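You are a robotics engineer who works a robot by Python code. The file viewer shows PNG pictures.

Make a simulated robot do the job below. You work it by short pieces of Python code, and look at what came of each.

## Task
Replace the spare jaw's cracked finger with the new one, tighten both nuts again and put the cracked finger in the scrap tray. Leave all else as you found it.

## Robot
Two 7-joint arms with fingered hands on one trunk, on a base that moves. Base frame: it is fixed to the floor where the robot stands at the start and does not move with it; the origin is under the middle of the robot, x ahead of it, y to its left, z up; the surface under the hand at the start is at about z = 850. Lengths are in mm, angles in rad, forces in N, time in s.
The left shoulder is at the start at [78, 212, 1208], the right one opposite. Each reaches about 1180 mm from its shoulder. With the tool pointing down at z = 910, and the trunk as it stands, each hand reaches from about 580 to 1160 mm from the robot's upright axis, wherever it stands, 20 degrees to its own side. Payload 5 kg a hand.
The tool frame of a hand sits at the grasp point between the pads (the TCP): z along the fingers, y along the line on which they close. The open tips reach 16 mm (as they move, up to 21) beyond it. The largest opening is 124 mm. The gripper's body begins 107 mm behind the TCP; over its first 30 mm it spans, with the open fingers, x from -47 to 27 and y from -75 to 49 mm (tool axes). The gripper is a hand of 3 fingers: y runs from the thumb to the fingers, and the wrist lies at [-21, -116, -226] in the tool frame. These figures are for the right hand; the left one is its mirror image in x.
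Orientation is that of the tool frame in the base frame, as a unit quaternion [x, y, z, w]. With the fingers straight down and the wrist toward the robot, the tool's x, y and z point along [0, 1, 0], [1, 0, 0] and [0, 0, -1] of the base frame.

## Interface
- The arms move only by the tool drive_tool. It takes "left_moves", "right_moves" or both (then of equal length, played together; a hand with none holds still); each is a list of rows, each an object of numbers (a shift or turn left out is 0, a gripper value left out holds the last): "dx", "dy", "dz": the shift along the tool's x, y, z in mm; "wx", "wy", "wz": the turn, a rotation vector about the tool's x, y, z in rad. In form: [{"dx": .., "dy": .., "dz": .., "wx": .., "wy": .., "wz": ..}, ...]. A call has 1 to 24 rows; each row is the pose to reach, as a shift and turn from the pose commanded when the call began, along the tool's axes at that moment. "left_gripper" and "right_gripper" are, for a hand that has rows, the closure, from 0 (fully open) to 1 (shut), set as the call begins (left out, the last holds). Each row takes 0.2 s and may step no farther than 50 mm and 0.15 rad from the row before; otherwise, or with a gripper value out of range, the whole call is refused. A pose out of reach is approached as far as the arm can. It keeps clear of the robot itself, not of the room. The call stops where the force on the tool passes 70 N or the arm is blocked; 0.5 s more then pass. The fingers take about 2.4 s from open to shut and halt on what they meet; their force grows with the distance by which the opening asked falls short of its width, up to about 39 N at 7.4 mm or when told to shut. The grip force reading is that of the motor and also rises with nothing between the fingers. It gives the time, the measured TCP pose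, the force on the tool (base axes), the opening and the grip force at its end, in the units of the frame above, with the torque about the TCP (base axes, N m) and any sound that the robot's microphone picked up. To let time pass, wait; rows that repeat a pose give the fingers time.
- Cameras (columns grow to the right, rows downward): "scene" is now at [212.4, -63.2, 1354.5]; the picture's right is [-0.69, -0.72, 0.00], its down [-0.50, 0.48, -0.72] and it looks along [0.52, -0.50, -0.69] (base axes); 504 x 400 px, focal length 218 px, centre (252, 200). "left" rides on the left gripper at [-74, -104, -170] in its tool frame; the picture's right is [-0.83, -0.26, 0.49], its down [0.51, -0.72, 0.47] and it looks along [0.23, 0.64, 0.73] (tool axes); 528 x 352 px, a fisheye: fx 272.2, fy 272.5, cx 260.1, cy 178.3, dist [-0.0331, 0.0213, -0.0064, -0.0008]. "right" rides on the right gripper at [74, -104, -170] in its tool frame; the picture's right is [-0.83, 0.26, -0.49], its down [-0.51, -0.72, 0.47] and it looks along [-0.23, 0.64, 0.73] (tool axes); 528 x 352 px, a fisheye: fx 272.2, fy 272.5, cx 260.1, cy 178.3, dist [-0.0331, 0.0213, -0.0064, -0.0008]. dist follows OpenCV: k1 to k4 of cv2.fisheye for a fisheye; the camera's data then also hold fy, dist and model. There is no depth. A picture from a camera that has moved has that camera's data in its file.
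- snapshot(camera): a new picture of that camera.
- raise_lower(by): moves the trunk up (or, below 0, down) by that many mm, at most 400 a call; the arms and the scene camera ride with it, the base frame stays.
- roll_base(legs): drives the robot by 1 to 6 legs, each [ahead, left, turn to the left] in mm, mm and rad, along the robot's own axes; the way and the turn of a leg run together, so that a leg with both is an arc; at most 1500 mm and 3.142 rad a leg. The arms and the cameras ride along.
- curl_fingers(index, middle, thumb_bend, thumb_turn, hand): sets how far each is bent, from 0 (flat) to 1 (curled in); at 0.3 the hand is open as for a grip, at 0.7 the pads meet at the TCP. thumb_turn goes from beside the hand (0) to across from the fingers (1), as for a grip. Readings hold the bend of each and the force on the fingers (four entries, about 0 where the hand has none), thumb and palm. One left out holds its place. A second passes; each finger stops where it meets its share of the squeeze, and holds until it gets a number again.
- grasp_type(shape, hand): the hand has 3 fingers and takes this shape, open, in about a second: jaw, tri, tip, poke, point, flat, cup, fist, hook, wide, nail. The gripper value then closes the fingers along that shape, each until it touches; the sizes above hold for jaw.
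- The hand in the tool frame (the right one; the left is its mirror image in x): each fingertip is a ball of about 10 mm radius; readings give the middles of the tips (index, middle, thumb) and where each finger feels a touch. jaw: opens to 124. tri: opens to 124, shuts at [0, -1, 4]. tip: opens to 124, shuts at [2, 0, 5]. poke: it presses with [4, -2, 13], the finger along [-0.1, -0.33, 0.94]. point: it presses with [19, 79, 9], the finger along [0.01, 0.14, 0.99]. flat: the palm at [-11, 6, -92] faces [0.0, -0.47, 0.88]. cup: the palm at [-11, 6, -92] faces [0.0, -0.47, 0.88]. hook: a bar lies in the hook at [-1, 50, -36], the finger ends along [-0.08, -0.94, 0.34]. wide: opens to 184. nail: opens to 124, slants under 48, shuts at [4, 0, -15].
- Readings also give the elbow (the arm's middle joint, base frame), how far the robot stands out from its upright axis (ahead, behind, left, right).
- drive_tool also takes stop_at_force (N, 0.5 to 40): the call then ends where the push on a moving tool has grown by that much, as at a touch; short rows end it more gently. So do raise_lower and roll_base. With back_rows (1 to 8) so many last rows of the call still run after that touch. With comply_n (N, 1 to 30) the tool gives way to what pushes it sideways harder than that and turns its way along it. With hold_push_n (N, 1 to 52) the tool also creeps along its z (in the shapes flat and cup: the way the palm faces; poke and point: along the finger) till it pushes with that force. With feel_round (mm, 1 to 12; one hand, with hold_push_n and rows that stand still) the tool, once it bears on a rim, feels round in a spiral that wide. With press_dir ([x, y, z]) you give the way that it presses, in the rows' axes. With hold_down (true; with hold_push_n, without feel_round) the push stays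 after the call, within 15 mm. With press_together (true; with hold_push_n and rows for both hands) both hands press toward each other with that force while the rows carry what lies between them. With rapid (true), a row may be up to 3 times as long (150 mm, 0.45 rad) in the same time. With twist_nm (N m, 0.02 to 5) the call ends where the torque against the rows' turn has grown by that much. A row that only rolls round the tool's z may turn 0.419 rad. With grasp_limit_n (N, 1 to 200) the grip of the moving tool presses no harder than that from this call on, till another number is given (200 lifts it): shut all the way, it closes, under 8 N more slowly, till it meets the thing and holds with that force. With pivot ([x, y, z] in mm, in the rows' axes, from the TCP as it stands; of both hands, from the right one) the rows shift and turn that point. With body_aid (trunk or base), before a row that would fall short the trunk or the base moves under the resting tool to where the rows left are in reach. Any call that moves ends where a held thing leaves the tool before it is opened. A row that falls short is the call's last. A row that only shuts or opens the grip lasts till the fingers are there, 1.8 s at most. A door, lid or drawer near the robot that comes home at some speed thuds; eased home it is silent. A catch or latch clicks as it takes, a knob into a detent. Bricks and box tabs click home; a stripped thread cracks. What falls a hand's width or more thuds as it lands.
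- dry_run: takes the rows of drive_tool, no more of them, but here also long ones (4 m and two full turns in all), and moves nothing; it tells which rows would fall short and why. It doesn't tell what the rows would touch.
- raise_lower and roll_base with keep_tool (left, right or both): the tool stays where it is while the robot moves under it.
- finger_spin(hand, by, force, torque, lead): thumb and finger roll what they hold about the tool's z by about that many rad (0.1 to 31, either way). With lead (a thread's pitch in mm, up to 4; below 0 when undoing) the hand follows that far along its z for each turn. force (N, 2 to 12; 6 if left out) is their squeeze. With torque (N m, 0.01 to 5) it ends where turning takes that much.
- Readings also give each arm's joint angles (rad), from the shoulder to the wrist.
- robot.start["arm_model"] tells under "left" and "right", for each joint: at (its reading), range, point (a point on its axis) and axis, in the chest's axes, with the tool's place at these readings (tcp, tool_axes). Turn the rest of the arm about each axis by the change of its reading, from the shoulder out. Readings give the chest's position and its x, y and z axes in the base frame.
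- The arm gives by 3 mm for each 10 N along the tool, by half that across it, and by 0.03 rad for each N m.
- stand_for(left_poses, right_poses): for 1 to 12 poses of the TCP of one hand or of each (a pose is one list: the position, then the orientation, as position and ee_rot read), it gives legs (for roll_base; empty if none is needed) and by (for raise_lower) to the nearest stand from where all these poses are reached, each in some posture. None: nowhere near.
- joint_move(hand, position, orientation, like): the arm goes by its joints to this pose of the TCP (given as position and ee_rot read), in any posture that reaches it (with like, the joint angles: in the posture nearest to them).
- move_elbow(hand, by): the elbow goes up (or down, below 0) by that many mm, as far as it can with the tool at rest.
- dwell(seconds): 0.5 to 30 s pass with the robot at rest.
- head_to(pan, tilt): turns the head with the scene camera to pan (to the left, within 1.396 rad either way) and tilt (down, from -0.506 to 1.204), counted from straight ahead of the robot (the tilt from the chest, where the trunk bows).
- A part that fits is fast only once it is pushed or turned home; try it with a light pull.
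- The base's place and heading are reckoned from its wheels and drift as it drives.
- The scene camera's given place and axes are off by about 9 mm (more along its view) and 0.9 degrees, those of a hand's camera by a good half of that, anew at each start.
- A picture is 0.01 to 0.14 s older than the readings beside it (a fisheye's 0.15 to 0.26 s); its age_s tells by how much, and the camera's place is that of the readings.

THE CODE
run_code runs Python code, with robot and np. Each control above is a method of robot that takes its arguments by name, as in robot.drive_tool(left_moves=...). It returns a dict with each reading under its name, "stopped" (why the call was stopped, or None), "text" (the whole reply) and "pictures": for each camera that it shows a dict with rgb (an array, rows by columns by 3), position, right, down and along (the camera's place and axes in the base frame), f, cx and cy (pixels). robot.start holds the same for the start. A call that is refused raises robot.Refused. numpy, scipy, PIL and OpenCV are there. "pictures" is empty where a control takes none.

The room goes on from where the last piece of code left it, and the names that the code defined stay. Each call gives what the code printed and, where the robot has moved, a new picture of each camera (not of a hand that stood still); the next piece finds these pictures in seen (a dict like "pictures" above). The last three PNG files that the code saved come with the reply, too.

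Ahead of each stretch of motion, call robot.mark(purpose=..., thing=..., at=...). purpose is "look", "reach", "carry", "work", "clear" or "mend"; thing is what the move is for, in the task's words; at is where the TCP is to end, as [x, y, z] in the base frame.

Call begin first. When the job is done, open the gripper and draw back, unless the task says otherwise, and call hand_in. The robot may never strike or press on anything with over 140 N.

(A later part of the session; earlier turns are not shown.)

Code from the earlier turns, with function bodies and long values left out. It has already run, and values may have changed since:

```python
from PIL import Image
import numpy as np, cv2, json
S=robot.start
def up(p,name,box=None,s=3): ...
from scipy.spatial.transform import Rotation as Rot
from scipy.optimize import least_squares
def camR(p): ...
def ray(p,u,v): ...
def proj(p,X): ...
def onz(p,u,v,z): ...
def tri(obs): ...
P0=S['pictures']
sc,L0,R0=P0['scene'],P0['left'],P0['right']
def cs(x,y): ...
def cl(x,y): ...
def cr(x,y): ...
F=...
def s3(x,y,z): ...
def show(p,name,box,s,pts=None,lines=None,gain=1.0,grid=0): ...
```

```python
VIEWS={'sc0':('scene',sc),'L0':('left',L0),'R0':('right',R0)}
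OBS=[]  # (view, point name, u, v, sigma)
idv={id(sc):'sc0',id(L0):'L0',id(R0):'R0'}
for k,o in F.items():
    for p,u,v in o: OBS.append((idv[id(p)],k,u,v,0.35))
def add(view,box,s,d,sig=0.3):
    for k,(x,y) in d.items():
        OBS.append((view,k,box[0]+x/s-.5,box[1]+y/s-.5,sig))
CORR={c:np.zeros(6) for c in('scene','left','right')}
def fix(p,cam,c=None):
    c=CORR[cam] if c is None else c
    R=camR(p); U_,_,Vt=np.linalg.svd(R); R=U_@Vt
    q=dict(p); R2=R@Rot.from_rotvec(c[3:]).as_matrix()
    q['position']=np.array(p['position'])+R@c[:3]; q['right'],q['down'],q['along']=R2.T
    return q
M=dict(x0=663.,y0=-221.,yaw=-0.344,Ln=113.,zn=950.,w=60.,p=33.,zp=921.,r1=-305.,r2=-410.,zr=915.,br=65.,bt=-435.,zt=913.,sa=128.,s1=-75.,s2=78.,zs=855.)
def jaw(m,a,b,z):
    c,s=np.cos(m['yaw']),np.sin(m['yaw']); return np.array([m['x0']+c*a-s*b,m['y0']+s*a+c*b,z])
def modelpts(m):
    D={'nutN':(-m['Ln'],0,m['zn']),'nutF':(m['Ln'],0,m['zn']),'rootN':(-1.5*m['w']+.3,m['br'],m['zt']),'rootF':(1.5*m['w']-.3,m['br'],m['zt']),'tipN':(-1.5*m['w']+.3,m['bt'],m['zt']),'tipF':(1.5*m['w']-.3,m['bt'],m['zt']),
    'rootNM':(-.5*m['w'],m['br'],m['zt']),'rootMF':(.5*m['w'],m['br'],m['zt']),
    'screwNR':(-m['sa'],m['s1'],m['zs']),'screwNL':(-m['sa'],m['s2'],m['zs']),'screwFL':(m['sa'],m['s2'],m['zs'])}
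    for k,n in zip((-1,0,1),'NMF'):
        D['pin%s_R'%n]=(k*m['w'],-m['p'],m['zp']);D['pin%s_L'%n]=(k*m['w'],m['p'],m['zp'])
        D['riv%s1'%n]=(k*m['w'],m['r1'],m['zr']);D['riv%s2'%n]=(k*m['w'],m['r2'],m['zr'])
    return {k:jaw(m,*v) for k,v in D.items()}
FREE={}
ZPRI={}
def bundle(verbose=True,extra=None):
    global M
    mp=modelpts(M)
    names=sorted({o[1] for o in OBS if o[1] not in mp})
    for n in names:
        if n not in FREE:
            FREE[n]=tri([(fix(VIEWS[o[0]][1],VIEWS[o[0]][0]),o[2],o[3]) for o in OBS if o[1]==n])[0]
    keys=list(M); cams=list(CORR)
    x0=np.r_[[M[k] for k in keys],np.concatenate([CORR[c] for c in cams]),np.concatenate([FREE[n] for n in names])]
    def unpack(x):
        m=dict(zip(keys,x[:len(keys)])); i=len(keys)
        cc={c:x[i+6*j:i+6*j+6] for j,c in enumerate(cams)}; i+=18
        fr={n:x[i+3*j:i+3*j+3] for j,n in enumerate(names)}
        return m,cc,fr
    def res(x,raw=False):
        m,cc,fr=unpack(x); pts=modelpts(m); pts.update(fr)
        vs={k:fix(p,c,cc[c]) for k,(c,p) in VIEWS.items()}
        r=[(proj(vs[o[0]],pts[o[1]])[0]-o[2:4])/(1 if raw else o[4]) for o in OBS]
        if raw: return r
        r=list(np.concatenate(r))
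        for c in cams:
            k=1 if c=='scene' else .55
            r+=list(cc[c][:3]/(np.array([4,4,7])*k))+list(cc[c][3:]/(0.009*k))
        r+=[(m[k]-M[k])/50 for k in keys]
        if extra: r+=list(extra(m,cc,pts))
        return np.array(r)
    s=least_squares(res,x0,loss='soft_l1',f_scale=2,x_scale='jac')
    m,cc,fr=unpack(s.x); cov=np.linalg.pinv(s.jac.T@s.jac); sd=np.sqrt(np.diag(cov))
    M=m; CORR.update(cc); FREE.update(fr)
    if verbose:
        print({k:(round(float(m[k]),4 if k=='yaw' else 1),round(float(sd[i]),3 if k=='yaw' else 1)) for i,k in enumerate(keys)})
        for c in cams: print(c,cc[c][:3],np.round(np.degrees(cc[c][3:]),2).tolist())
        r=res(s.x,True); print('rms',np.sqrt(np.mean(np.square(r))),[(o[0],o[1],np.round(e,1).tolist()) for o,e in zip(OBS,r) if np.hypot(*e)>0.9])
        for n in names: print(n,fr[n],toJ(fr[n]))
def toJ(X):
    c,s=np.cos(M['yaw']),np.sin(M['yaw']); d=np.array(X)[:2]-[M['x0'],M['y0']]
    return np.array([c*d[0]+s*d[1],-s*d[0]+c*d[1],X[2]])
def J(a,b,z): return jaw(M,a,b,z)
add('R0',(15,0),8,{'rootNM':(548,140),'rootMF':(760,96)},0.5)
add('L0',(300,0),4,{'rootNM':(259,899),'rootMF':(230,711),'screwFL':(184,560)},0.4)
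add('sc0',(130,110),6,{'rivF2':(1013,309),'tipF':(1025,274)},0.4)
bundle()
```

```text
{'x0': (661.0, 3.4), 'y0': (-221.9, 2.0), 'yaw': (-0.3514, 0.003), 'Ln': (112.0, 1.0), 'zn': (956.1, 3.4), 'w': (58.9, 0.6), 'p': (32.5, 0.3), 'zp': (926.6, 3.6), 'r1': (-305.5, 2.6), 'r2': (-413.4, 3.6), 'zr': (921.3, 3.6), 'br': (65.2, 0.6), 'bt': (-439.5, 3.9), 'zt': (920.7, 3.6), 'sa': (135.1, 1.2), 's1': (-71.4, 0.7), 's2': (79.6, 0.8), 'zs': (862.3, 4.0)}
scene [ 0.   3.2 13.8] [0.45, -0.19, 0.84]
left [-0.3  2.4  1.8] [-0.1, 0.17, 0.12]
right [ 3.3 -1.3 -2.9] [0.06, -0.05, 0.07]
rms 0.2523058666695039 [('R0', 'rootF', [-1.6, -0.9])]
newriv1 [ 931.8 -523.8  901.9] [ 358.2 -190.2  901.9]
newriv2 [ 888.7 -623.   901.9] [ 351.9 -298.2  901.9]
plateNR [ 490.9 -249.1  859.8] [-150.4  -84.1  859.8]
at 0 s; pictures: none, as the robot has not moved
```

```python
scc=fix(sc,'scene')
def s3(x,y,z): return toJ(onz(scc,x/3-.5,y/3-.5,z))
for n,(x,y) in dict(edge1=(360,1012),edge2=(1500,512),back1=(360,490),back2=(940,360),tray1=(872,440),tray2=(922,472),card1=(998,526),card2=(1118,624),card3=(1382,522)).items(): print(n,s3(x,y,852))
for n,(x,y) in dict(nf_tipfar=(455,183),nf_tipnear=(470,222),h1=(986,100),h2=(1058,86),rootfar=(1073,66),rootnear=(1112,96),r1=(501,194),r2=(650,165)).items(): print(n,toJ(onz(scc,*cs(x,y)[1:],901)))
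o,d=ray(scc,320+1135/8,80+128/8)
for t in range(950,1250,30): print(t,toJ(o+d*t))
show(sc,'a.png',(280,100,400,170),12,gain=1.3)
show(sc,'b.png',(195,110,330,165),10,gain=1.3)
print('robot in J',toJ([0,0,0]),'L sh',toJ([78,212,1208]),'R sh',toJ([78,-212,1208]),'Ltcp',toJ(S['left_position']),'Rtcp',toJ(S['right_position']))
```

```text
edge1 [-240.7  185.4  852. ]
edge2 [ -225.7 -1128.3   852. ]
back1 [442.3 187.6 852. ]
back2 [ 457.2 -770.4  852. ]
tray1 [ 263.  -511.4  852. ]
tray2 [ 157.9 -528.   852. ]
card1 [  13.8 -542.1  852. ]
card2 [-176.4 -544.5  852. ]
card3 [-177.8 -975.1  852. ]
nf_tipfar [ 386.5 -165.   901. ]
nf_tipnear [ 328.7 -159.9  901. ]
h1 [ 340.8 -572.   901. ]
h2 [ 338.2 -636.   901. ]
rootfar [ 364.4 -668.   901. ]
rootnear [ 305.2 -663.1  901. ]
r1 [ 357.2 -189.9  901. ]
r2 [ 352.7 -299.1  901. ]
950 [ -94.9 -852.5 1117.9]
980 [ -83.1 -879.1 1110.8]
1010 [ -71.3 -905.8 1103.7]
1040 [ -59.5 -932.4 1096.6]
1070 [ -47.7 -959.1 1089.5]
1100 [ -35.9 -985.7 1082.4]
1130 [  -24.1 -1012.4  1075.3]
1160 [  -12.3 -1039.   1068.2]
1190 [   -0.5 -1065.7  1061.1]
1220 [   11.3 -1092.3  1054. ]
robot in J [-697.   -19.2    0. ] L sh [-696.7  206.7 1208. ] R sh [-550.8 -191.4 1208. ] Ltcp [ -62.   136.3 1030.6] Rtcp [-125.3 -410.3 1027.3]
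at 0 s; pictures: a.png, b.png
```

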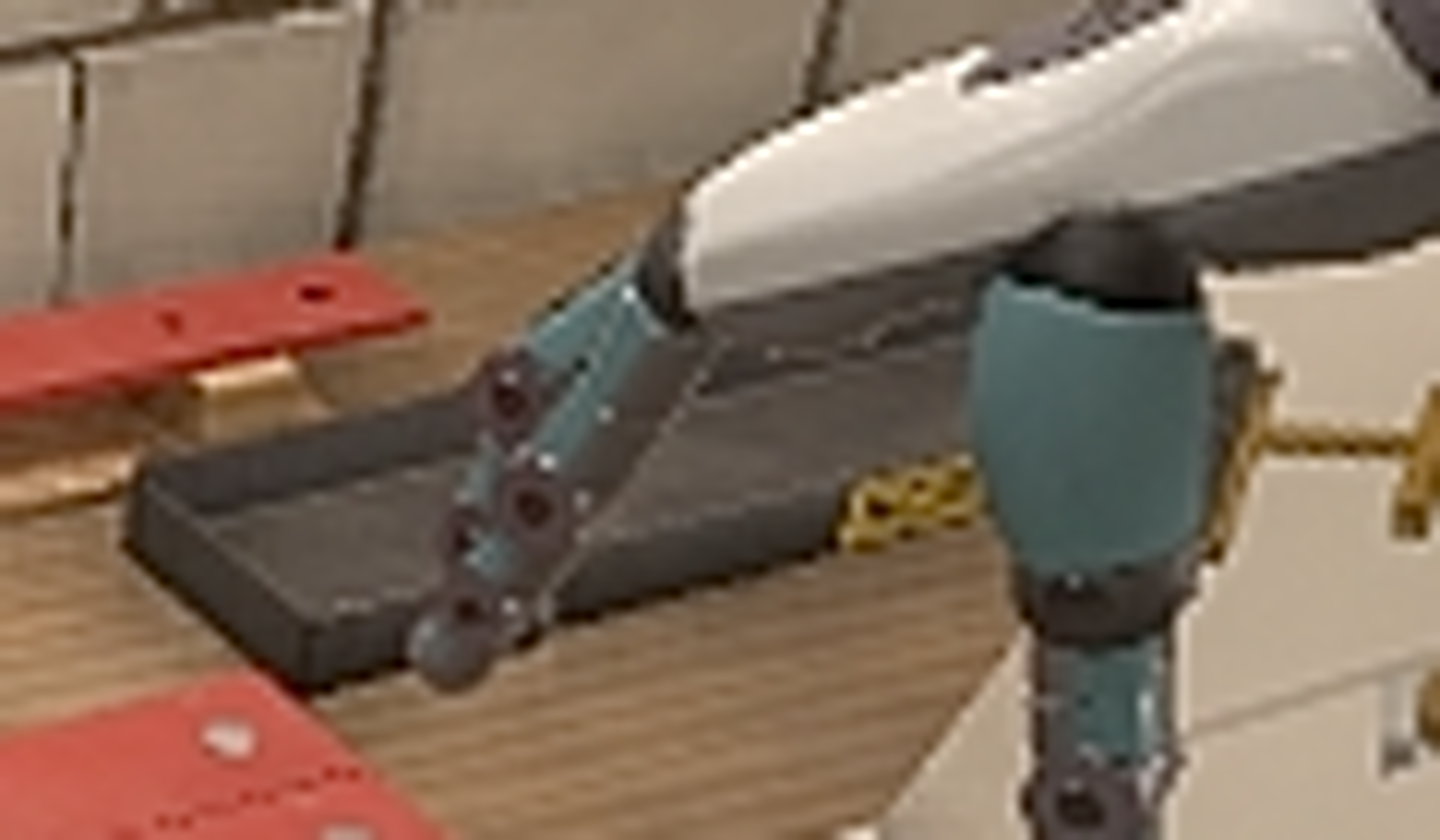

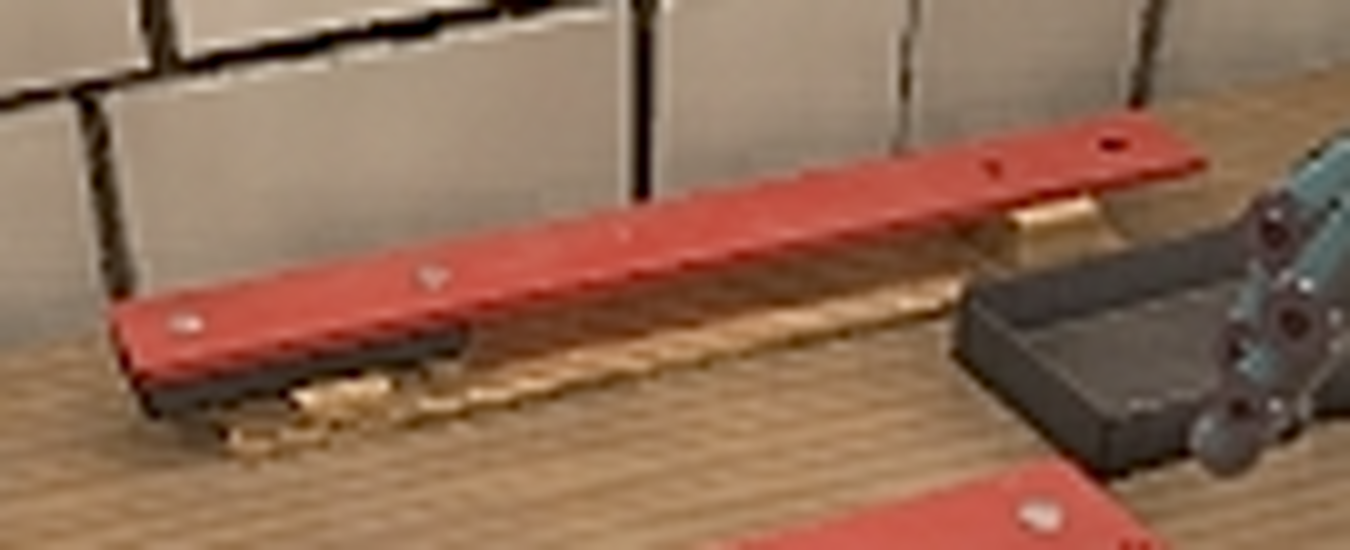

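```python
AM=S['arm_model']
def rotm(ax,a): 
    ax=np.array(ax,float); return Rot.from_rotvec(ax/np.linalg.norm(ax)*a).as_matrix()
ST=dict(S)
def fk(hand,q,st=None,full=False):
    st=st or ST
    m=AM[hand]; R=np.eye(3); t=np.zeros(3); pts=[];axs=[]
    for i in range(7):
        p=np.array(m['point'][i]); pts.append(R@p+t); axs.append(R@np.array(m['axis'][i]))
        Ri=rotm(m['axis'][i],q[i]-m['at'][i]); t=R@(p-Ri@p)+t; R=R@Ri
    C=np.array(st['chest axes']).T; c=np.array(st['chest position'])
    T=C@(R@np.array(m['tcp'])+t)+c; RR=C@R@np.array(m['tool_axes']).T
    if full: return T,RR,np.array([C@p+c for p in pts]),np.array([C@a for a in axs])
    return T,RR
def ik(hand,T,R,q0,st=None,it=80):
    q=np.array(q0,float); lo,hi=np.array(AM[hand]['range']).T
    for _ in range(it):
        t,r,p,a=fk(hand,q,st,True)
        e=np.r_[(T-t)/300,Rot.from_matrix(R@r.T).as_rotvec()]
        if np.linalg.norm(e)<1e-3: return q,True
        Jm=np.array([np.r_[np.cross(a[i],t-p[i])/300,a[i]] for i in range(7)]).T
        dq=Jm.T@np.linalg.solve(Jm@Jm.T+1e-3*np.eye(6),e)
        bad=((q<=lo+1e-6)&(dq<0))|((q>=hi-1e-6)&(dq>0))
        if bad.any():
            Jm[:,bad]=0; dq=Jm.T@np.linalg.solve(Jm@Jm.T+1e-3*np.eye(6),e)
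        n=np.abs(dq).max()
        if n>.4: dq*=.4/n
        q=np.clip(q+dq,lo,hi)
    return q,False
def Rz(a): return Rot.from_euler('z',a).as_matrix()
RD=np.array([[0,1,0],[1,0,0],[0,0,-1.]]).T
def Rdown(yawJ):  # tool down, tool y at yawJ (deg) from the jaw's +a axis
    return Rz(M['yaw']+np.radians(yawJ))@RD
def Rside(yawJ,pitch): # thumb on top, tool z heading yawJ, pitched down
    p=np.radians(pitch); z=np.array([np.cos(p),0,-np.sin(p)]); y=np.array([-np.sin(p),0,-np.cos(p)])
    return Rz(M['yaw']+np.radians(yawJ))@np.array([np.cross(y,z),y,z]).T
rng=np.random.default_rng(0)
def sols(hand,T,R,n=25,st=None):
    lo,hi=np.array(AM[hand]['range']).T; out=[]
    for _ in range(n):
        q,ok=ik(hand,T,R,rng.uniform(lo,hi),st,60)
        if ok: out.append((min((q-lo).min(),(hi-q).min()),q))
    out.sort(key=lambda a:-a[0]); return out
def rep(name,hand,T,R,k=3):
    o=sols(hand,T,R); print(name,hand,len(o))
    for mg,q in o[:k]:
        print('   margin %.2f'%mg,np.round(q,2).tolist(),'elbowJ',toJ(fk(hand,q,None,True)[2][3]))
print(fk('left',S['left_joint angles'],None,True)[2],fk('right',S['right_joint angles'])[0])
for y in(0,-45,-90): rep('nutN %d'%y,'left',J(-112,0,945),Rdown(y),2)
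for y in(-45,-90): rep('nutF %d'%y,'left',J(112,0,945),Rdown(y),2)
rep('side','left',J(-60,-130,917),Rside(-25,12))
rep('side','right',J(-60,-210,917),Rside(0,12))
rep('tray','right',J(250,-830,865),Rdown(9))
rep('new','right',J(348,-390,895),Rdown(-2))
rep('place','right',J(-59,-210,925),Rdown(180),6)
```

```text
[[  77.9  127.7 1207.5]
 [  77.9  211.5 1207.5]
 [ 202.3  256.1 1151.8]
 [ 509.2  331.1 1035.1]
 [ 541.1  205.5 1101.9]
 [ 534.   -52.1 1256. ]
 [ 567.   -52.  1212. ]] [ 401.9 -564.9 1026.9]
nutN 0 left 11
   margin 0.37 [2.24, 0.25, -1.79, 2.14, 0.94, -1.35, 1.67] elbowJ [-287.6  448.5 1271.6]
   margin 0.37 [1.91, 0.28, -1.5, 2.14, -2.35, 1.61, -1.7] elbowJ [-295.8  457.1 1127.2]
nutN -45 left 9
   margin 0.44 [1.6, 0.34, -1.16, 2.08, 1.0, -1.39, 0.41] elbowJ [-351.1  470.6 1005.4]
   margin 0.43 [2.54, 0.27, -2.12, 2.07, 1.19, -0.5, 0.94] elbowJ [-327.8  447.4 1397. ]
nutN -90 left 11
   margin 0.67 [1.95, 0.37, -1.49, 1.84, 1.76, -1.06, -0.53] elbowJ [-318.5  494.9 1146.3]
   margin 0.57 [2.39, 0.3, -2.0, 1.84, -0.89, 0.65, 2.36] elbowJ [-311.8  464.3 1331.6]
nutF -45 left 9
   margin 0.55 [1.87, 0.15, -1.34, 1.4, 1.28, -1.08, 0.07] elbowJ [-269.7  403.4 1113.3]
   margin 0.47 [1.66, 0.07, -1.04, 1.4, 1.05, -1.3, -0.03] elbowJ [-280.   361.9 1027.9]
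nutF -90 left 8
   margin 0.39 [1.82, -0.01, -1.15, 1.03, 1.65, -1.41, -0.97] elbowJ [-246.9  330.5 1096.1]
   margin 0.37 [1.78, -0.03, -1.08, 1.03, 1.58, -1.45, -0.97] elbowJ [-248.5  322.1 1081.8]
side left 8
   margin 0.47 [1.67, 0.1, -1.54, 2.04, 0.56, -1.41, -2.03] elbowJ [-288.3  370.5 1016.8]
   margin 0.27 [1.01, -0.1, -1.03, 2.04, 0.15, -1.68, -2.73] elbowJ [-445.1  216.   799.2]
   margin 0.26 [1.64, 0.1, -1.52, 2.05, -2.6, 1.43, 1.08] elbowJ [-294.3  367.7 1002.2]
side right 0
tray right 0
new right 20
   margin 1.00 [1.59, 1.11, -0.97, 1.13, 1.07, -1.01, 0.4] elbowJ [-200.6 -504.5 1110.8]
   margin 0.58 [1.36, 0.45, 0.47, 1.13, 0.08, -1.43, -0.25] elbowJ [-157.4 -282.4  948.7]
   margin 0.48 [1.82, 0.09, 1.36, 1.13, 2.38, 1.21, 2.29] elbowJ [ -92.9 -106.8 1092.2]
place right 13
   margin 0.38 [-0.31, 2.19, 0.42, 1.85, 2.38, -1.45, -2.4] elbowJ [-199.2 -468.6 1379.5]
   margin 0.37 [-0.3, 2.2, 0.4, 1.85, -0.75, 1.44, 0.73] elbowJ [-198.8 -465.3 1384. ]
   margin 0.31 [2.41, 1.18, -2.1, 1.85, -0.99, 1.7, 0.95] elbowJ [-210.4 -525.6 1257.6]
   margin 0.30 [-0.26, 2.26, 0.32, 1.85, -0.7, 1.39, 0.68] elbowJ [-196.8 -446.4 1406.8]
   margin 0.22 [2.15, 1.22, -1.77, 1.85, -1.05, 1.79, 1.01] elbowJ [-214.4 -533.3 1213.5]
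   margin 0.12 [1.84, 1.22, -1.39, 1.85, -1.11, 1.89, 1.07] elbowJ [-219.  -535.2 1165.1]
at 0 s; pictures: none, as the robot has not moved
```

```python
def pose(st,h): return np.array(st[h+'_position'],float),Rot.from_quat(st[h+'_ee_rot']).as_matrix()
T,R=pose(S,'right')
lines=[]
for y in range(-100,101,20): lines.append(proj(scc,[T+R@[9,y,z] for z in(-160,20)]))
for z in range(-160,21,20): lines.append(proj(scc,[T+R@[9,y,z] for y in(-100,100)]))
show(sc,'a.png',(300,80,430,195),10,pts=proj(scc,[T+R@t for t in S['right_fingertips']]+[T,T+R@[74,-104,-170],T+R@[-21,-116,-226]]),lines=lines,gain=1.4)
T,R=pose(S,'left')
show(sc,'b.png',(0,60,160,250),6,pts=proj(scc,[T+R@t for t in S['left_fingertips']]+[T,T+R@[-74,-104,-170],T+R@[21,-116,-226]]),gain=1.4)
show(L0,'c.png',(160,90,320,352),5,pts=proj(fix(L0,'left'),[T+R@t for t in S['left_fingertips']]+[T]),gain=1.4)
```

```text
at 0 s; pictures: a.png, b.png, c.png
```

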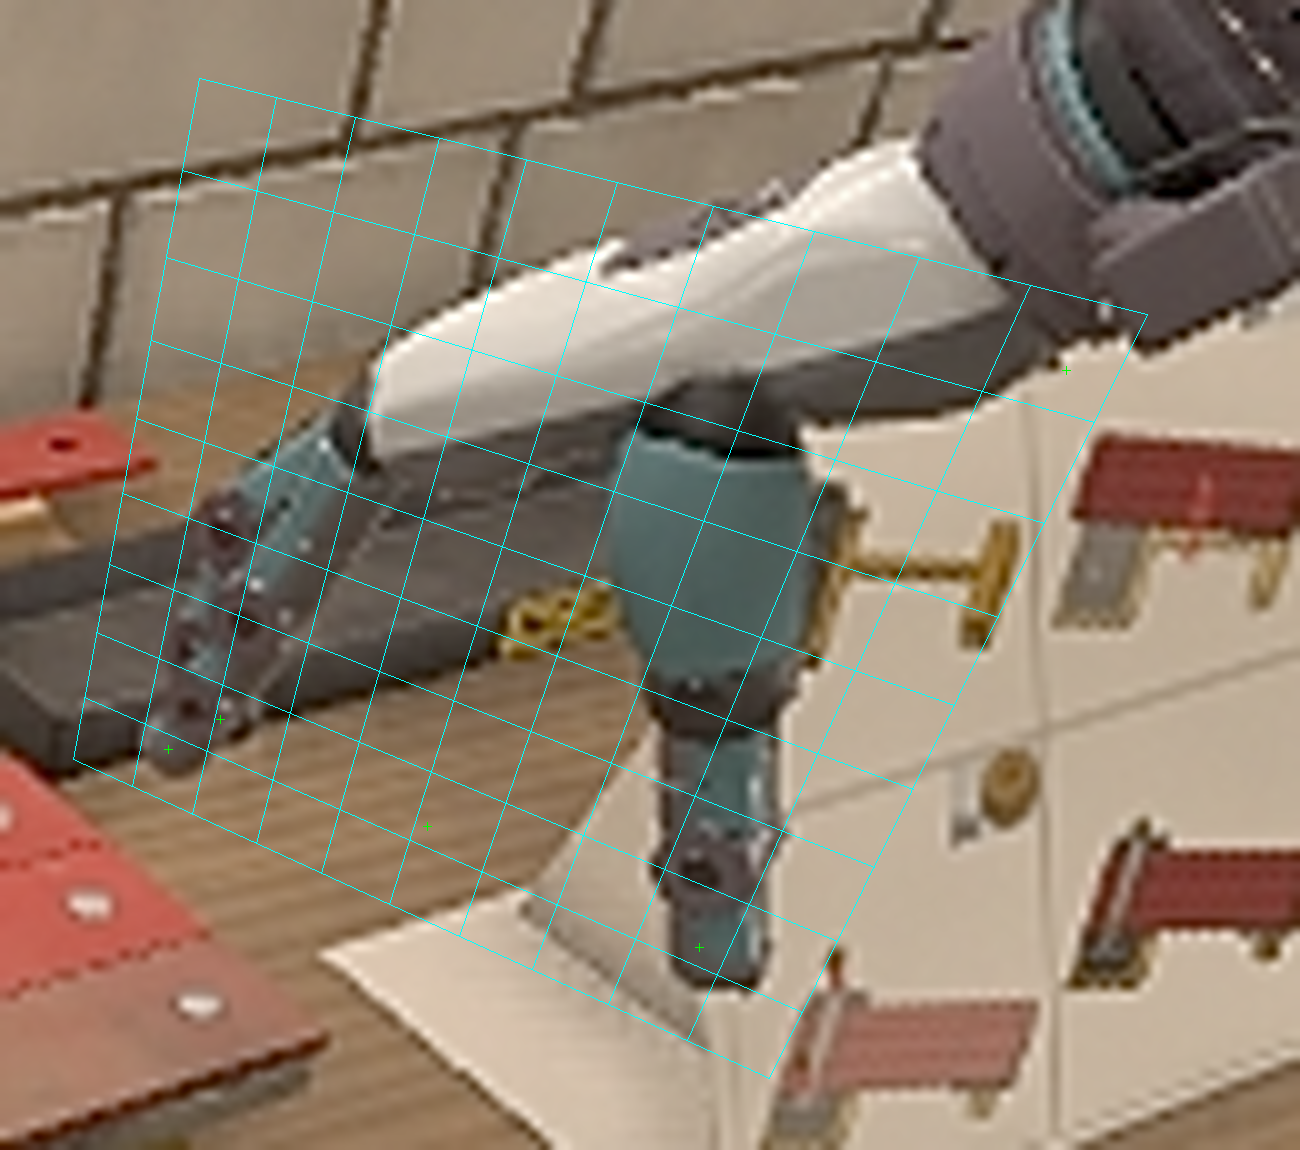

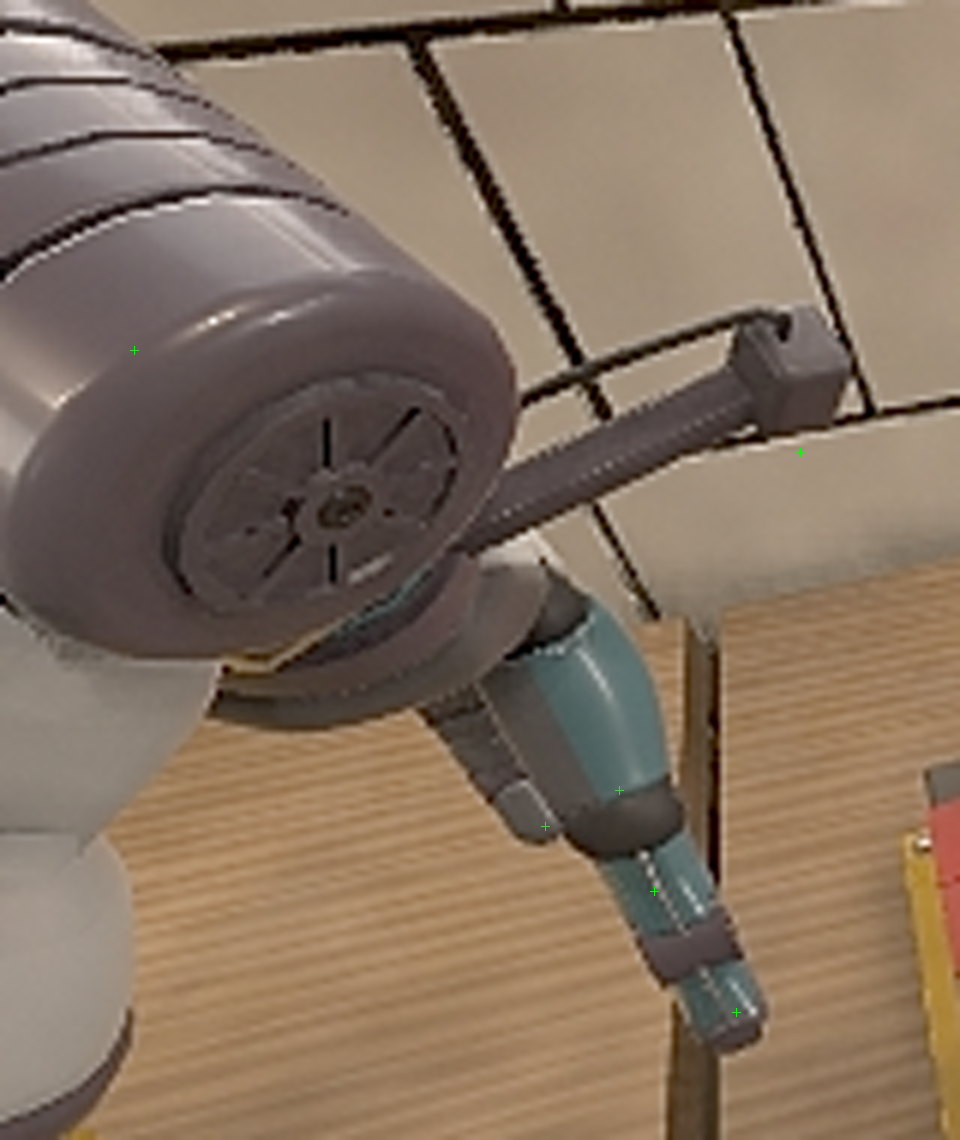

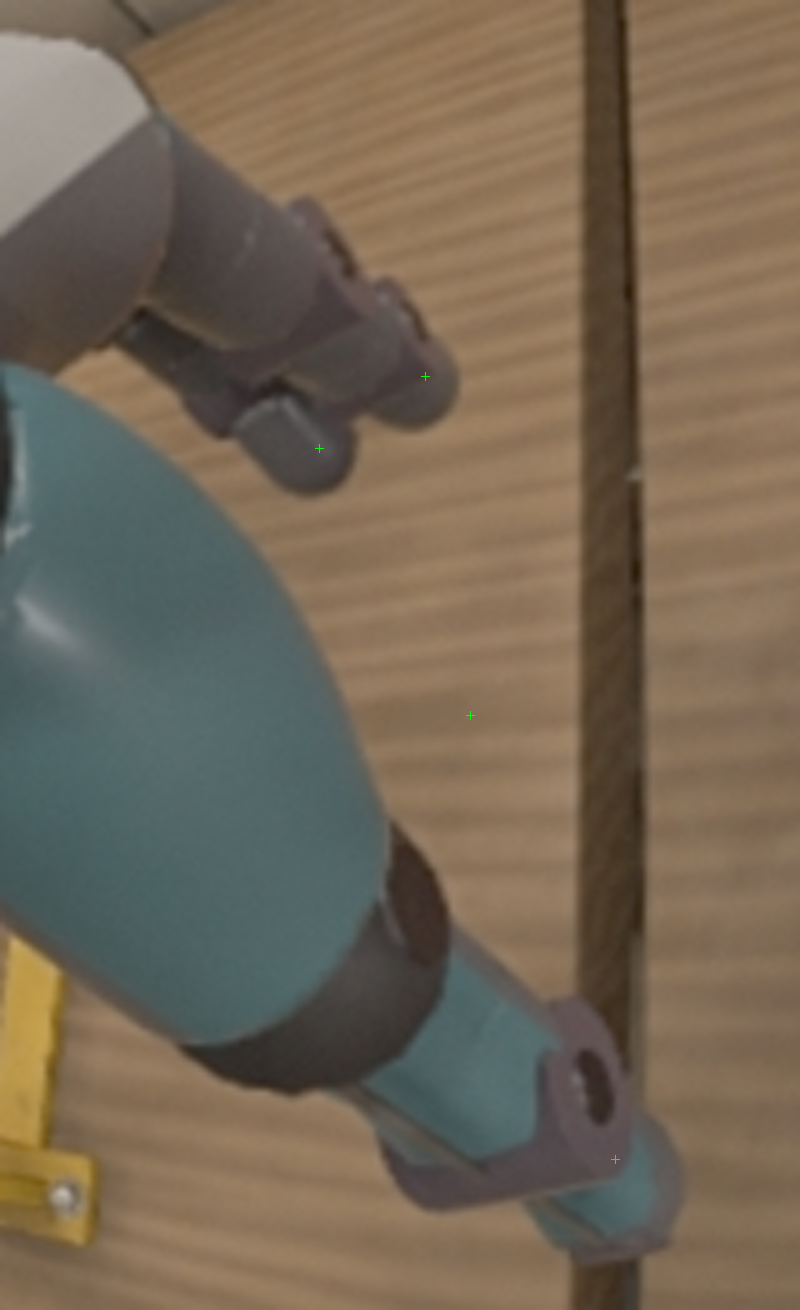

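```python
def stand_state(a,b,hd):
    p=J(a,b,0); Rb=Rz(M['yaw']+np.radians(hd))
    return {'chest position':p+Rb@np.array([60,-1.7,1217.4]),'chest axes':(Rb@np.array(S['chest axes']).T).T}
def swivel_best(hand,T,R,q0,st,n=8):
    lo,hi=np.array(AM[hand]['range']).T; best=(-1,None)
    r=np.random.default_rng(1)
    for i in range(n):
        q,ok=ik(hand,T,R,np.clip(q0+(r.normal(0,.45,7) if i else 0),lo,hi),st,30)
        if ok and np.sign(q[5])==np.sign(q0[5]):
            el=fk(hand,q,st,True)[2][3]
            mg=min((q-lo).min(),(hi-q).min())
            if el[2]>960 and mg>best[0]: best=(mg,q)
    return best
ql=np.array([1.9,.35,-1.45,1.9,1.2,-1.2,0.]); qr=np.array([1.9,1.1,-1.3,1.5,.8,-.8,.6])
tests=[('nutN','left',J(-112,0,945),Rdown(-60),ql),('nutF','left',J(112,0,945),Rdown(-60),ql),('bar','left',J(0,0,925),Rdown(-90),ql),
('side','left',J(-59,-130,917),Rside(-15,6),np.array([1.67,.1,-1.54,2.04,.56,-1.41,-2.03])),
('take0','right',J(-59,-215,940),Rdown(0),np.array([2.,.8,-1.8,2.3,.3,-1.2,1.3])),
('tray','right',J(255,-840,870),Rdown(9),qr),('new','right',J(348,-390,895),Rdown(-2),qr),
('place','right',J(-59,-215,925),Rdown(180),np.array([2.41,1.18,-2.1,1.85,-.99,1.7,.95]))]
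import time
t0=time.time()
for st_ in [(-690,-180,20),(-690,-240,20),(-690,-240,5),(-720,-280,10),(-660,-200,5)]:
    st=stand_state(*st_); print(st_,[(n,round(swivel_best(h,T,R,q0,st,5)[0],2)) for n,h,T,R,q0 in tests])
print(time.time()-t0)
```

```text
(-690, -180, 20) [('nutN', np.float64(0.47)), ('nutF', np.float64(0.77)), ('bar', np.float64(0.75)), ('side', np.float64(0.28)), ('take0', np.float64(0.08)), ('tray', np.float64(0.78)), ('new', np.float64(0.99)), ('place', np.float64(0.48))]
(-690, -240, 20) [('nutN', np.float64(0.5)), ('nutF', np.float64(0.83)), ('bar', np.float64(0.7)), ('side', np.float64(0.24)), ('take0', np.float64(0.14)), ('tray', np.float64(0.99)), ('new', np.float64(0.94)), ('place', np.float64(0.51))]
(-690, -240, 5) [('nutN', np.float64(0.36)), ('nutF', np.float64(0.94)), ('bar', np.float64(0.76)), ('side', np.float64(0.11)), ('take0', np.float64(0.28)), ('tray', np.float64(0.85)), ('new', np.float64(0.94)), ('place', np.float64(0.5))]
(-720, -280, 10) [('nutN', np.float64(0.51)), ('nutF', np.float64(0.89)), ('bar', np.float64(0.68)), ('side', np.float64(0.21)), ('take0', np.float64(0.35)), ('tray', np.float64(0.87)), ('new', np.float64(0.95)), ('place', np.float64(0.49))]
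(-660, -200, 5) [('nutN', np.float64(0.26)), ('nutF', np.float64(0.88)), ('bar', np.float64(0.73)), ('side', np.float64(0.06)), ('take0', np.float64(0.17)), ('tray', np.float64(0.87)), ('new', np.float64(0.95)), ('place', np.float64(0.52))]
1.338787317276001
at 0 s; pictures: none, as the robot has not moved
```

```python
from scipy.spatial.transform import Slerp
def upd(r):
    global ST
    ST=dict(ST); ST.update({k:v for k,v in r.items() if k!='pictures'}); return r
def brief(r,hands=('left','right')):
    print('t',r.get('t'),'stopped',r.get('stopped'))
    for h in hands:
        if h+'_position' not in r: continue
        T,R=pose(r,h); RJ=Rz(-M['yaw'])@R
        print(' ',h,'J',toJ(T),'yaw %.1f'%np.degrees(np.arctan2(RJ[1,1],RJ[0,1])),'z',np.round(RJ[:,2],3).tolist(),'F',Rz(-M['yaw'])@np.array(r[h+'_ft_force']),'Tq',np.round(Rz(-M['yaw'])@np.array(r[h+'_wrist_torque']),2).tolist(),'w',r[h+'_width'],'g',r[h+'_grasp_force'])
        print('     ff',r[h+'_finger forces'],'tips',r[h+'_fingertips'],'q',np.round(r[h+'_joint angles'],2).tolist(),'elb',toJ(r[h+'_elbow']))
    known=set(S.keys())
    for l in r['text'].split('\n'):
        if l.split(':')[0] not in known: print('  |',l)
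def plan(h,wps,v=40,w=0.125,n=None,start=None,smooth=0.6):
    T0,R0_=start or pose(ST,h)
    Ps=[T0]+[np.array(p,float) for p,_ in wps]; Rs=[R0_]
    for _,r in wps: Rs.append(Rs[-1] if r is None else r)
    c=[0]
    for i in range(1,len(Ps)):
        c.append(c[-1]+max(np.linalg.norm(Ps[i]-Ps[i-1])/v,Rot.from_matrix(Rs[i]@Rs[i-1].T).magnitude()/w,1e-3))
    c=np.array(c); L=c[-1]
    if n is None: n=int(np.ceil(L+(1.5 if L>1.5 else 0)))
    n=max(n,1)
    ramp=min(1.5,n/3.); tt=np.linspace(0,n,400); vel=np.minimum(1,np.minimum(tt,n-tt)/ramp+1e-6); ss=np.r_[0,np.cumsum((vel[1:]+vel[:-1])/2)]; ss=ss/ss[-1]*L
    s=np.interp(np.arange(1,n+1),tt,ss); s[-1]=L
    sl=Slerp(c,Rot.from_matrix(Rs)); Pa=np.array(Ps); out=[]
    for x in s:
        d=min(smooth,x,L-x); xs=np.clip(x+np.linspace(-d,d,5),0,L)
        P=np.array([np.interp(xs,c,Pa[:,k]).mean() for k in range(3)]); out.append((P,sl(min(x,L)).as_matrix()))
    return out
def torows(h,poses,start=None):
    T0,R0_=start or pose(ST,h); rows=[]
    for P,R in poses:
        d=R0_.T@(P-T0); wv=Rot.from_matrix(R0_.T@R).as_rotvec()
        rows.append(dict(zip(('dx','dy','dz','wx','wy','wz'),[round(float(x),4) for x in np.r_[d,wv]])))
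    return rows
def mkargs(left=None,right=None,v=40,w=0.125,n=None,hold=0):
    W={h:x for h,x in(('left',left),('right',right)) if x}
    if n is None: n=max(len(plan(h,x,v,w)) for h,x in W.items())
    A={}
    for h,x in W.items():
        rows=torows(h,plan(h,x,v,w,n)); A[h+'_moves']=rows+[rows[-1]]*hold
    return A
def go(left=None,right=None,v=40,w=0.125,n=None,hold=0,quiet=False,**kw):
    r=upd(robot.drive_tool(**mkargs(left,right,v,w,n,hold),**kw))
    if not quiet: brief(r,[h for h,x in(('left',left),('right',right)) if x])
    return r
def dry(left=None,right=None,v=40,w=0.125,n=None):
    A=mkargs(left,right,v,w,n); r=robot.dry_run(**A); print(len(list(A.values())[0]),'rows:',r['text'][:900])
def mark(p,t,at): robot.mark(purpose=p,thing=t,at=[round(float(x),1) for x in at])
for st_ in [(-730,-260,20),(-750,-270,15),(-735,-265,12)]:
    st=stand_state(*st_); print(st_,[(n,round(float(swivel_best(h,T,R,q0,st,8)[0]),2)) for n,h,T,R,q0 in tests])
dry(left=[(J(-112,0,1030),Rdown(-80))],right=[(J(-30,-310,1050),Rdown(0))])
```

```text
(-730, -260, 20) [('nutN', 0.62), ('nutF', 0.77), ('bar', 0.74), ('side', 0.33), ('take0', 0.25), ('tray', 0.86), ('new', 0.97), ('place', 0.48)]
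(-750, -270, 15) [('nutN', 0.63), ('nutF', 0.87), ('bar', 0.71), ('side', 0.33), ('take0', 0.35), ('tray', 0.73), ('new', 0.88), ('place', 0.46)]
(-735, -265, 12) [('nutN', 0.56), ('nutF', 0.93), ('bar', 0.71), ('side', 0.26), ('take0', 0.34), ('tray', 0.77), ('new', 0.91), ('place', 0.47)]
16 rows: right hand would fall short: row 7, 8, 9, 10, 11, 12, 13, 14, 15, 16 (row 7: joint 2, 7 at its end (1 is at the shoulder); short by 10.0 mm and 0.035 rad; another posture of the arm reaches the last pose; with body_aid the robot looks for a place from which the rows are in reach)
left fingertips at the last pose, as now bent (base frame): [[534.0, -253.0, 1026.0], [559.0, -258.0, 1025.0], [568.0, -113.0, 1028.0]]
right fingertips at the last pose, as now bent (base frame): [[596.0, -520.0, 1046.0], [588.0, -543.0, 1045.0], [459.0, -479.0, 1048.0]]
at 0 s; pictures: scene
```

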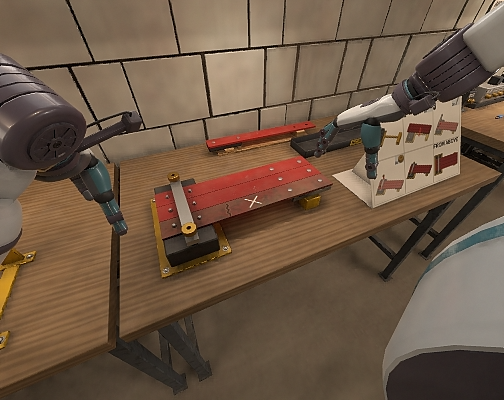

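```python
def follow(hand,poses,q,st=None,verbose=4,elb=0.):
    lo,hi=np.array(AM[hand]['range']).T; q=np.array(q,float); out=[]
    for k,(T,R) in enumerate(poses):
        for _ in range(3):
            t,r,p,a=fk(hand,q,st,True)
            Jm=np.array([np.r_[np.cross(a[i],t-p[i])/300,a[i]] for i in range(7)]).T
            nv=np.linalg.svd(Jm)[2][-1]
            g=(1/(q-lo+.05)**2-1/(hi-q+.05)**2)
            q=np.clip(q+nv*np.clip(0.02*nv@g,-.04,.04),lo,hi)
            q,ok=ik(hand,T,R,q,st,15)
        out.append(q.copy())
        if verbose and (k%verbose==0 or k==len(poses)-1 or not ok): print(k,ok,np.round(q,2).tolist(),'mg %.2f'%min((q-lo).min(),(hi-q).min()),toJ(fk(hand,q,st,True)[2][3]))
    return out
st=stand_state(-745,-265,17)
q=swivel_best('right',J(348,-390,895),Rdown(-2),qr,st)[1]
ps=plan('right',[(J(330,-390,1000),Rdown(0)),(J(80,-260,1030),Rdown(20)),(J(40,-230,1030),Rdown(100)),(J(-59,-215,1000),Rdown(179)),(J(-59,-215,925),Rdown(180))],start=(J(348,-390,895),Rdown(-2)))
qs=follow('right',ps,q,st)
print('standby options')
for yaw in(0,15):
  for mg,q in sols('right',J(-30,-310,1050),Rdown(yaw),30)[:6]: print(yaw,'%.2f'%mg,np.round(q,2).tolist(),toJ(fk('right',q,None,True)[2][3]))
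print('at new stand')
for mg,q in sols('right',J(-30,-310,1050),Rdown(0),30,st)[:6]: print('%.2f'%mg,np.round(q,2).tolist(),toJ(fk('right',q,st,True)[2][3]))
```

```text
0 True [1.87, 0.72, -1.31, 1.0, 0.98, -1.06, 0.69] mg 0.95 [-164.  -611.7 1135.3]
4 True [1.91, 0.83, -1.21, 1.31, 0.99, -1.25, 0.7] mg 0.76 [-181.9 -660.1 1157.7]
8 True [1.86, 0.92, -1.17, 1.73, 1.01, -1.35, 0.8] mg 0.66 [-206.3 -701.4 1149.8]
12 True [1.83, 0.96, -1.14, 1.85, 1.17, -1.26, 0.53] mg 0.66 [-216.2 -715.6 1146.7]
16 True [1.8, 0.94, -1.08, 1.76, 1.49, -1.21, -0.07] mg 0.76 [-213.7 -709.4 1136.4]
20 True [1.79, 0.86, -1.03, 1.62, 1.76, -1.35, -0.62] mg 0.65 [-196.1 -677.6 1126.6]
24 True [1.82, 0.79, -1.08, 1.53, 1.94, -1.55, -1.05] mg 0.45 [-179.1 -645.4 1129.4]
28 True [1.94, 0.74, -1.29, 1.5, 2.1, -1.7, -1.45] mg 0.30 [-163.4 -619.8 1163.8]
32 True [2.14, 0.67, -1.62, 1.53, 2.23, -1.77, -1.87] mg 0.23 [-151.2 -589.8 1228.5]
35 True [2.12, 0.66, -1.74, 1.53, 2.19, -1.69, -1.98] mg 0.32 [-148.2 -581.3 1214.7]
standby options
0 0.19 [-0.63, 1.38, 1.37, 2.32, -1.99, 1.39, -2.22] [-431.9 -655.2 1178.2]
0 0.19 [1.22, 1.9, -0.68, 2.32, -1.91, 1.06, -2.08] [-453.7 -645.6 1327.5]
0 0.19 [0.74, 2.26, -0.49, 2.32, 1.25, -0.63, 1.25] [-452.7 -559.4 1499.2]
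0 0.19 [0.89, 2.11, -0.51, 2.32, 1.26, -0.81, 1.17] [-457.2 -604.2 1433.1]
0 0.19 [1.12, 1.94, -0.62, 2.32, 1.24, -1.0, 1.08] [-455.5 -638.9 1351.4]
0 0.19 [2.07, 1.76, -1.38, 2.32, 1.18, -1.31, 0.96] [-439.2 -657.8 1215.6]
15 0.24 [1.06, 2.03, -0.64, 2.27, -1.72, 0.75, -2.41] [-470.7 -628.6 1387.9]
15 0.24 [1.27, 1.93, -0.76, 2.27, -1.75, 0.89, -2.44] [-469.1 -647.8 1330.4]
15 0.24 [2.56, 1.8, -1.8, 2.27, -1.85, 1.27, -2.55] [-446.2 -657.7 1166.5]
15 0.24 [2.18, 1.79, -1.48, 2.27, -1.83, 1.19, -2.52] [-453.8 -661.1 1204.2]
15 0.24 [2.58, 1.8, -1.82, 2.27, -1.86, 1.28, -2.55] [-445.8 -657.5 1164.6]
15 0.24 [0.35, 1.13, 0.65, 2.27, 1.16, -1.63, 0.47] [-401.6 -607.1 1020.5]
at new stand
0.31 [2.11, 1.08, -1.43, 2.2, -2.11, 1.58, -1.76] [-245.  -759.3 1218.2]
0.31 [-0.45, 2.12, 1.02, 2.2, 1.15, -1.3, 1.53] [-266.6 -750.9 1350.7]
0.31 [-0.19, 2.25, 0.69, 2.2, 1.21, -1.11, 1.61] [-286.  -721.4 1432.3]
0.31 [-0.19, 2.26, 0.69, 2.2, -1.93, 1.1, -1.53] [-286.6 -720.3 1434.4]
0.26 [1.76, 1.02, -1.02, 2.2, -2.2, 1.75, -1.87] [-237.3 -741.9 1136.7]
0.08 [-1.07, 2.06, 1.75, 2.2, -2.11, 1.6, -1.77] [-244.1 -758.3 1210.4]
at 0 s; pictures: none, as the robot has not moved
```

```python
Tt,Rt=J(-20,-320,1060),Rdown(5)
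q1,ok=ik('right',Tt,Rt,[1.5,1.8,-.9,2.3,1.2,-1.15,1.0]); print(ok,np.round(q1,2).tolist())
q0=np.array(S['right_joint angles'])
for s in np.linspace(0,1,7):
    T,R,p,a=fk('right',q0+(q1-q0)*s,None,True); print(toJ(T),toJ(T+R@[-16,90,5]),toJ(T+R@[0,-80,5]),'wrist',toJ(p[5]),'elb',toJ(p[3]))
qq=q1
for s in np.linspace(0,1,6):
    st=stand_state(-697+(-745+697)*s,-19+(-265+19)*s,20.1+(17-20.1)*s)
    qq=follow('right',[(Tt,Rt)]*2,qq,st,0)[-1]; print(np.round(qq,2).tolist())
print(J(-745,-265,0))
```

```text
True [1.51, 1.84, -0.89, 2.27, 1.28, -1.11, 0.86]
[-125.2 -411.2 1026.9] [ -35.1 -395.2 1022.1] [-200.3 -438.7 1021.8] wrist [-226.9 -471.2 1252.2] elb [-519.4 -486.3 1584.6]
[ -74.9 -414.7 1034.6] [  15.9 -408.4 1043.5] [-150.9 -434.2 1017.8] wrist [-215.  -464.7 1241. ] elb [-535.3 -538.8 1538. ]
[ -38.8 -416.  1040.8] [  51.2 -419.5 1057. ] [-114.8 -427.1 1017.8] wrist [-199.5 -451.8 1234.8] elb [-540.9 -582.5 1485.1]
[ -16.2 -409.3 1043.6] [  73.  -420.7 1060.8] [ -92.5 -413.5 1019.6] wrist [-181.8 -433.2 1235.3] elb [-535.3 -616.4 1429.5]
[  -5.8 -390.6 1044.9] [  83.4 -406.3 1057.8] [ -83.3 -391.  1024.3] wrist [-163.6 -409.6 1243.5] elb [-518.6 -639.9 1374.5]
[  -7.1 -359.6 1048.8] [  83.1 -374.4 1053.8] [ -86.  -360.6 1035. ] wrist [-146.8 -381.9 1260.3] elb [-491.4 -653.  1323.5]
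[ -20. -320. 1060.] [  71.  -328.1 1055. ] [ -99.7 -327.  1055. ] wrist [-133.5 -351.3 1285.5] elb [-455.2 -655.8 1279.8]
[1.48, 1.84, -0.87, 2.27, 1.28, -1.11, 0.87]
[1.43, 1.68, -0.75, 2.28, 1.21, -1.25, 0.96]
[1.42, 1.48, -0.68, 2.28, 1.13, -1.43, 1.0]
[1.5, 1.3, -0.72, 2.26, 1.06, -1.58, 1.04]
[1.64, 1.17, -0.86, 2.23, 1.01, -1.64, 1.1]
[1.79, 1.06, -1.03, 2.18, 0.99, -1.66, 1.17]
[-129.7 -214.3    0. ]
at 0 s; pictures: none, as the robot has not moved
```

```python
def quat(R): return Rot.from_matrix(R).as_quat().tolist()
mark('reach','cracked finger',Tt)
r=upd(robot.joint_move(hand='right',position=Tt.tolist(),orientation=quat(Rt),like=q1.tolist())); brief(r,['right'])
Tl=J(-112,0,1020)
mark('reach','near nut',Tl)
r=go(left=[(Tl,Rdown(-80))])
```

```text
t 3.0 stopped None
  right J [ -19.6 -320.1 1059.4] yaw 5.2 z [-0.002, -0.003, -1.0] F [ 0.5 -0.4  0.5] Tq [-0.03, -0.0, -0.02] w 123.8 g 0.1
     ff [0.1, 0.0, 0.0, 0.0, 0.1, 0.0] tips [[8.8, 71.5, 4.3], [-16.2, 71.7, 4.8], [-0.5, -71.7, 1.3]] q [1.44, 1.85, -0.84, 2.27, 1.29, -1.09, 0.87] elb [-456.5 -654.2 1290.3]
t 6.7 stopped None
  left J [-111.3   -0.5 1019.7] yaw -79.7 z [0.002, 0.001, -1.0] F [-0.   0.4 -0.3] Tq [-0.01, -0.0, 0.02] w 123.6 g 0.0
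     ff [0.1, 0.1, 0.0, 0.1, 0.0, 0.0] tips [[-9.1, 71.1, 3.8], [16.9, 72.1, 5.6], [0.0, -72.3, 1.5]] q [1.7, 0.28, -1.06, 1.9, 1.49, -1.43, -0.26] elb [-316.7  454.3 1047.7]
  | left joints allow a turn about the tool's z of: [2.793, -3.491]
at 7 s; pictures: scene, right, left
```

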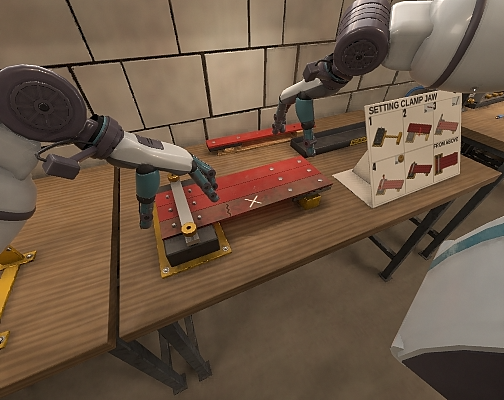

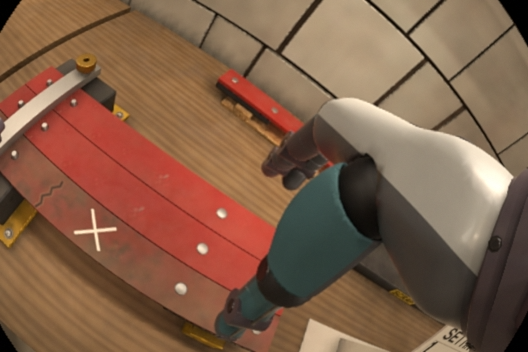

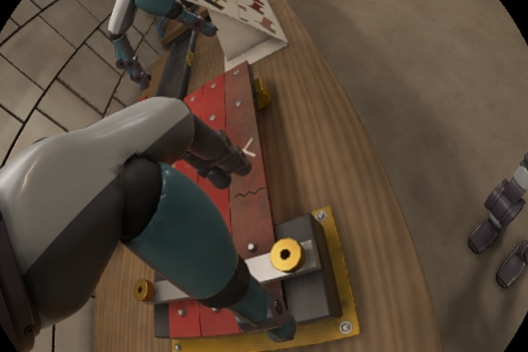

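```python
def snap(cam,n=1):
    ps=[robot.snapshot(camera=cam)['pictures'][cam] for _ in range(n)]
    p=dict(ps[-1]); p['rgb']=np.mean([q['rgb'].astype(np.float32) for q in ps],0).round().astype(np.uint8); return p
sc1=snap('scene',4); L1=snap('left',3); R1=snap('right',3)
VIEWS.update(sc1=('scene',sc1),L1=('left',L1),R1=('right',R1))
print(sc1['position'],sc1['along'])
show(sc1,'a.png',(355,85,475,210),10,gain=1.1)
show(sc1,'b.png',(280,105,400,170),12,gain=1.5)
pts=modelpts(M)
show(L1,'c.png',(130,180,380,352),6,pts=proj(fix(L1,'left'),list(pts.values())),gain=1.3)
```

```text
[ 212.4  -63.1 1353.9] [ 0.5 -0.5 -0.7]
at 7 s; pictures: a.png, b.png, c.png
```

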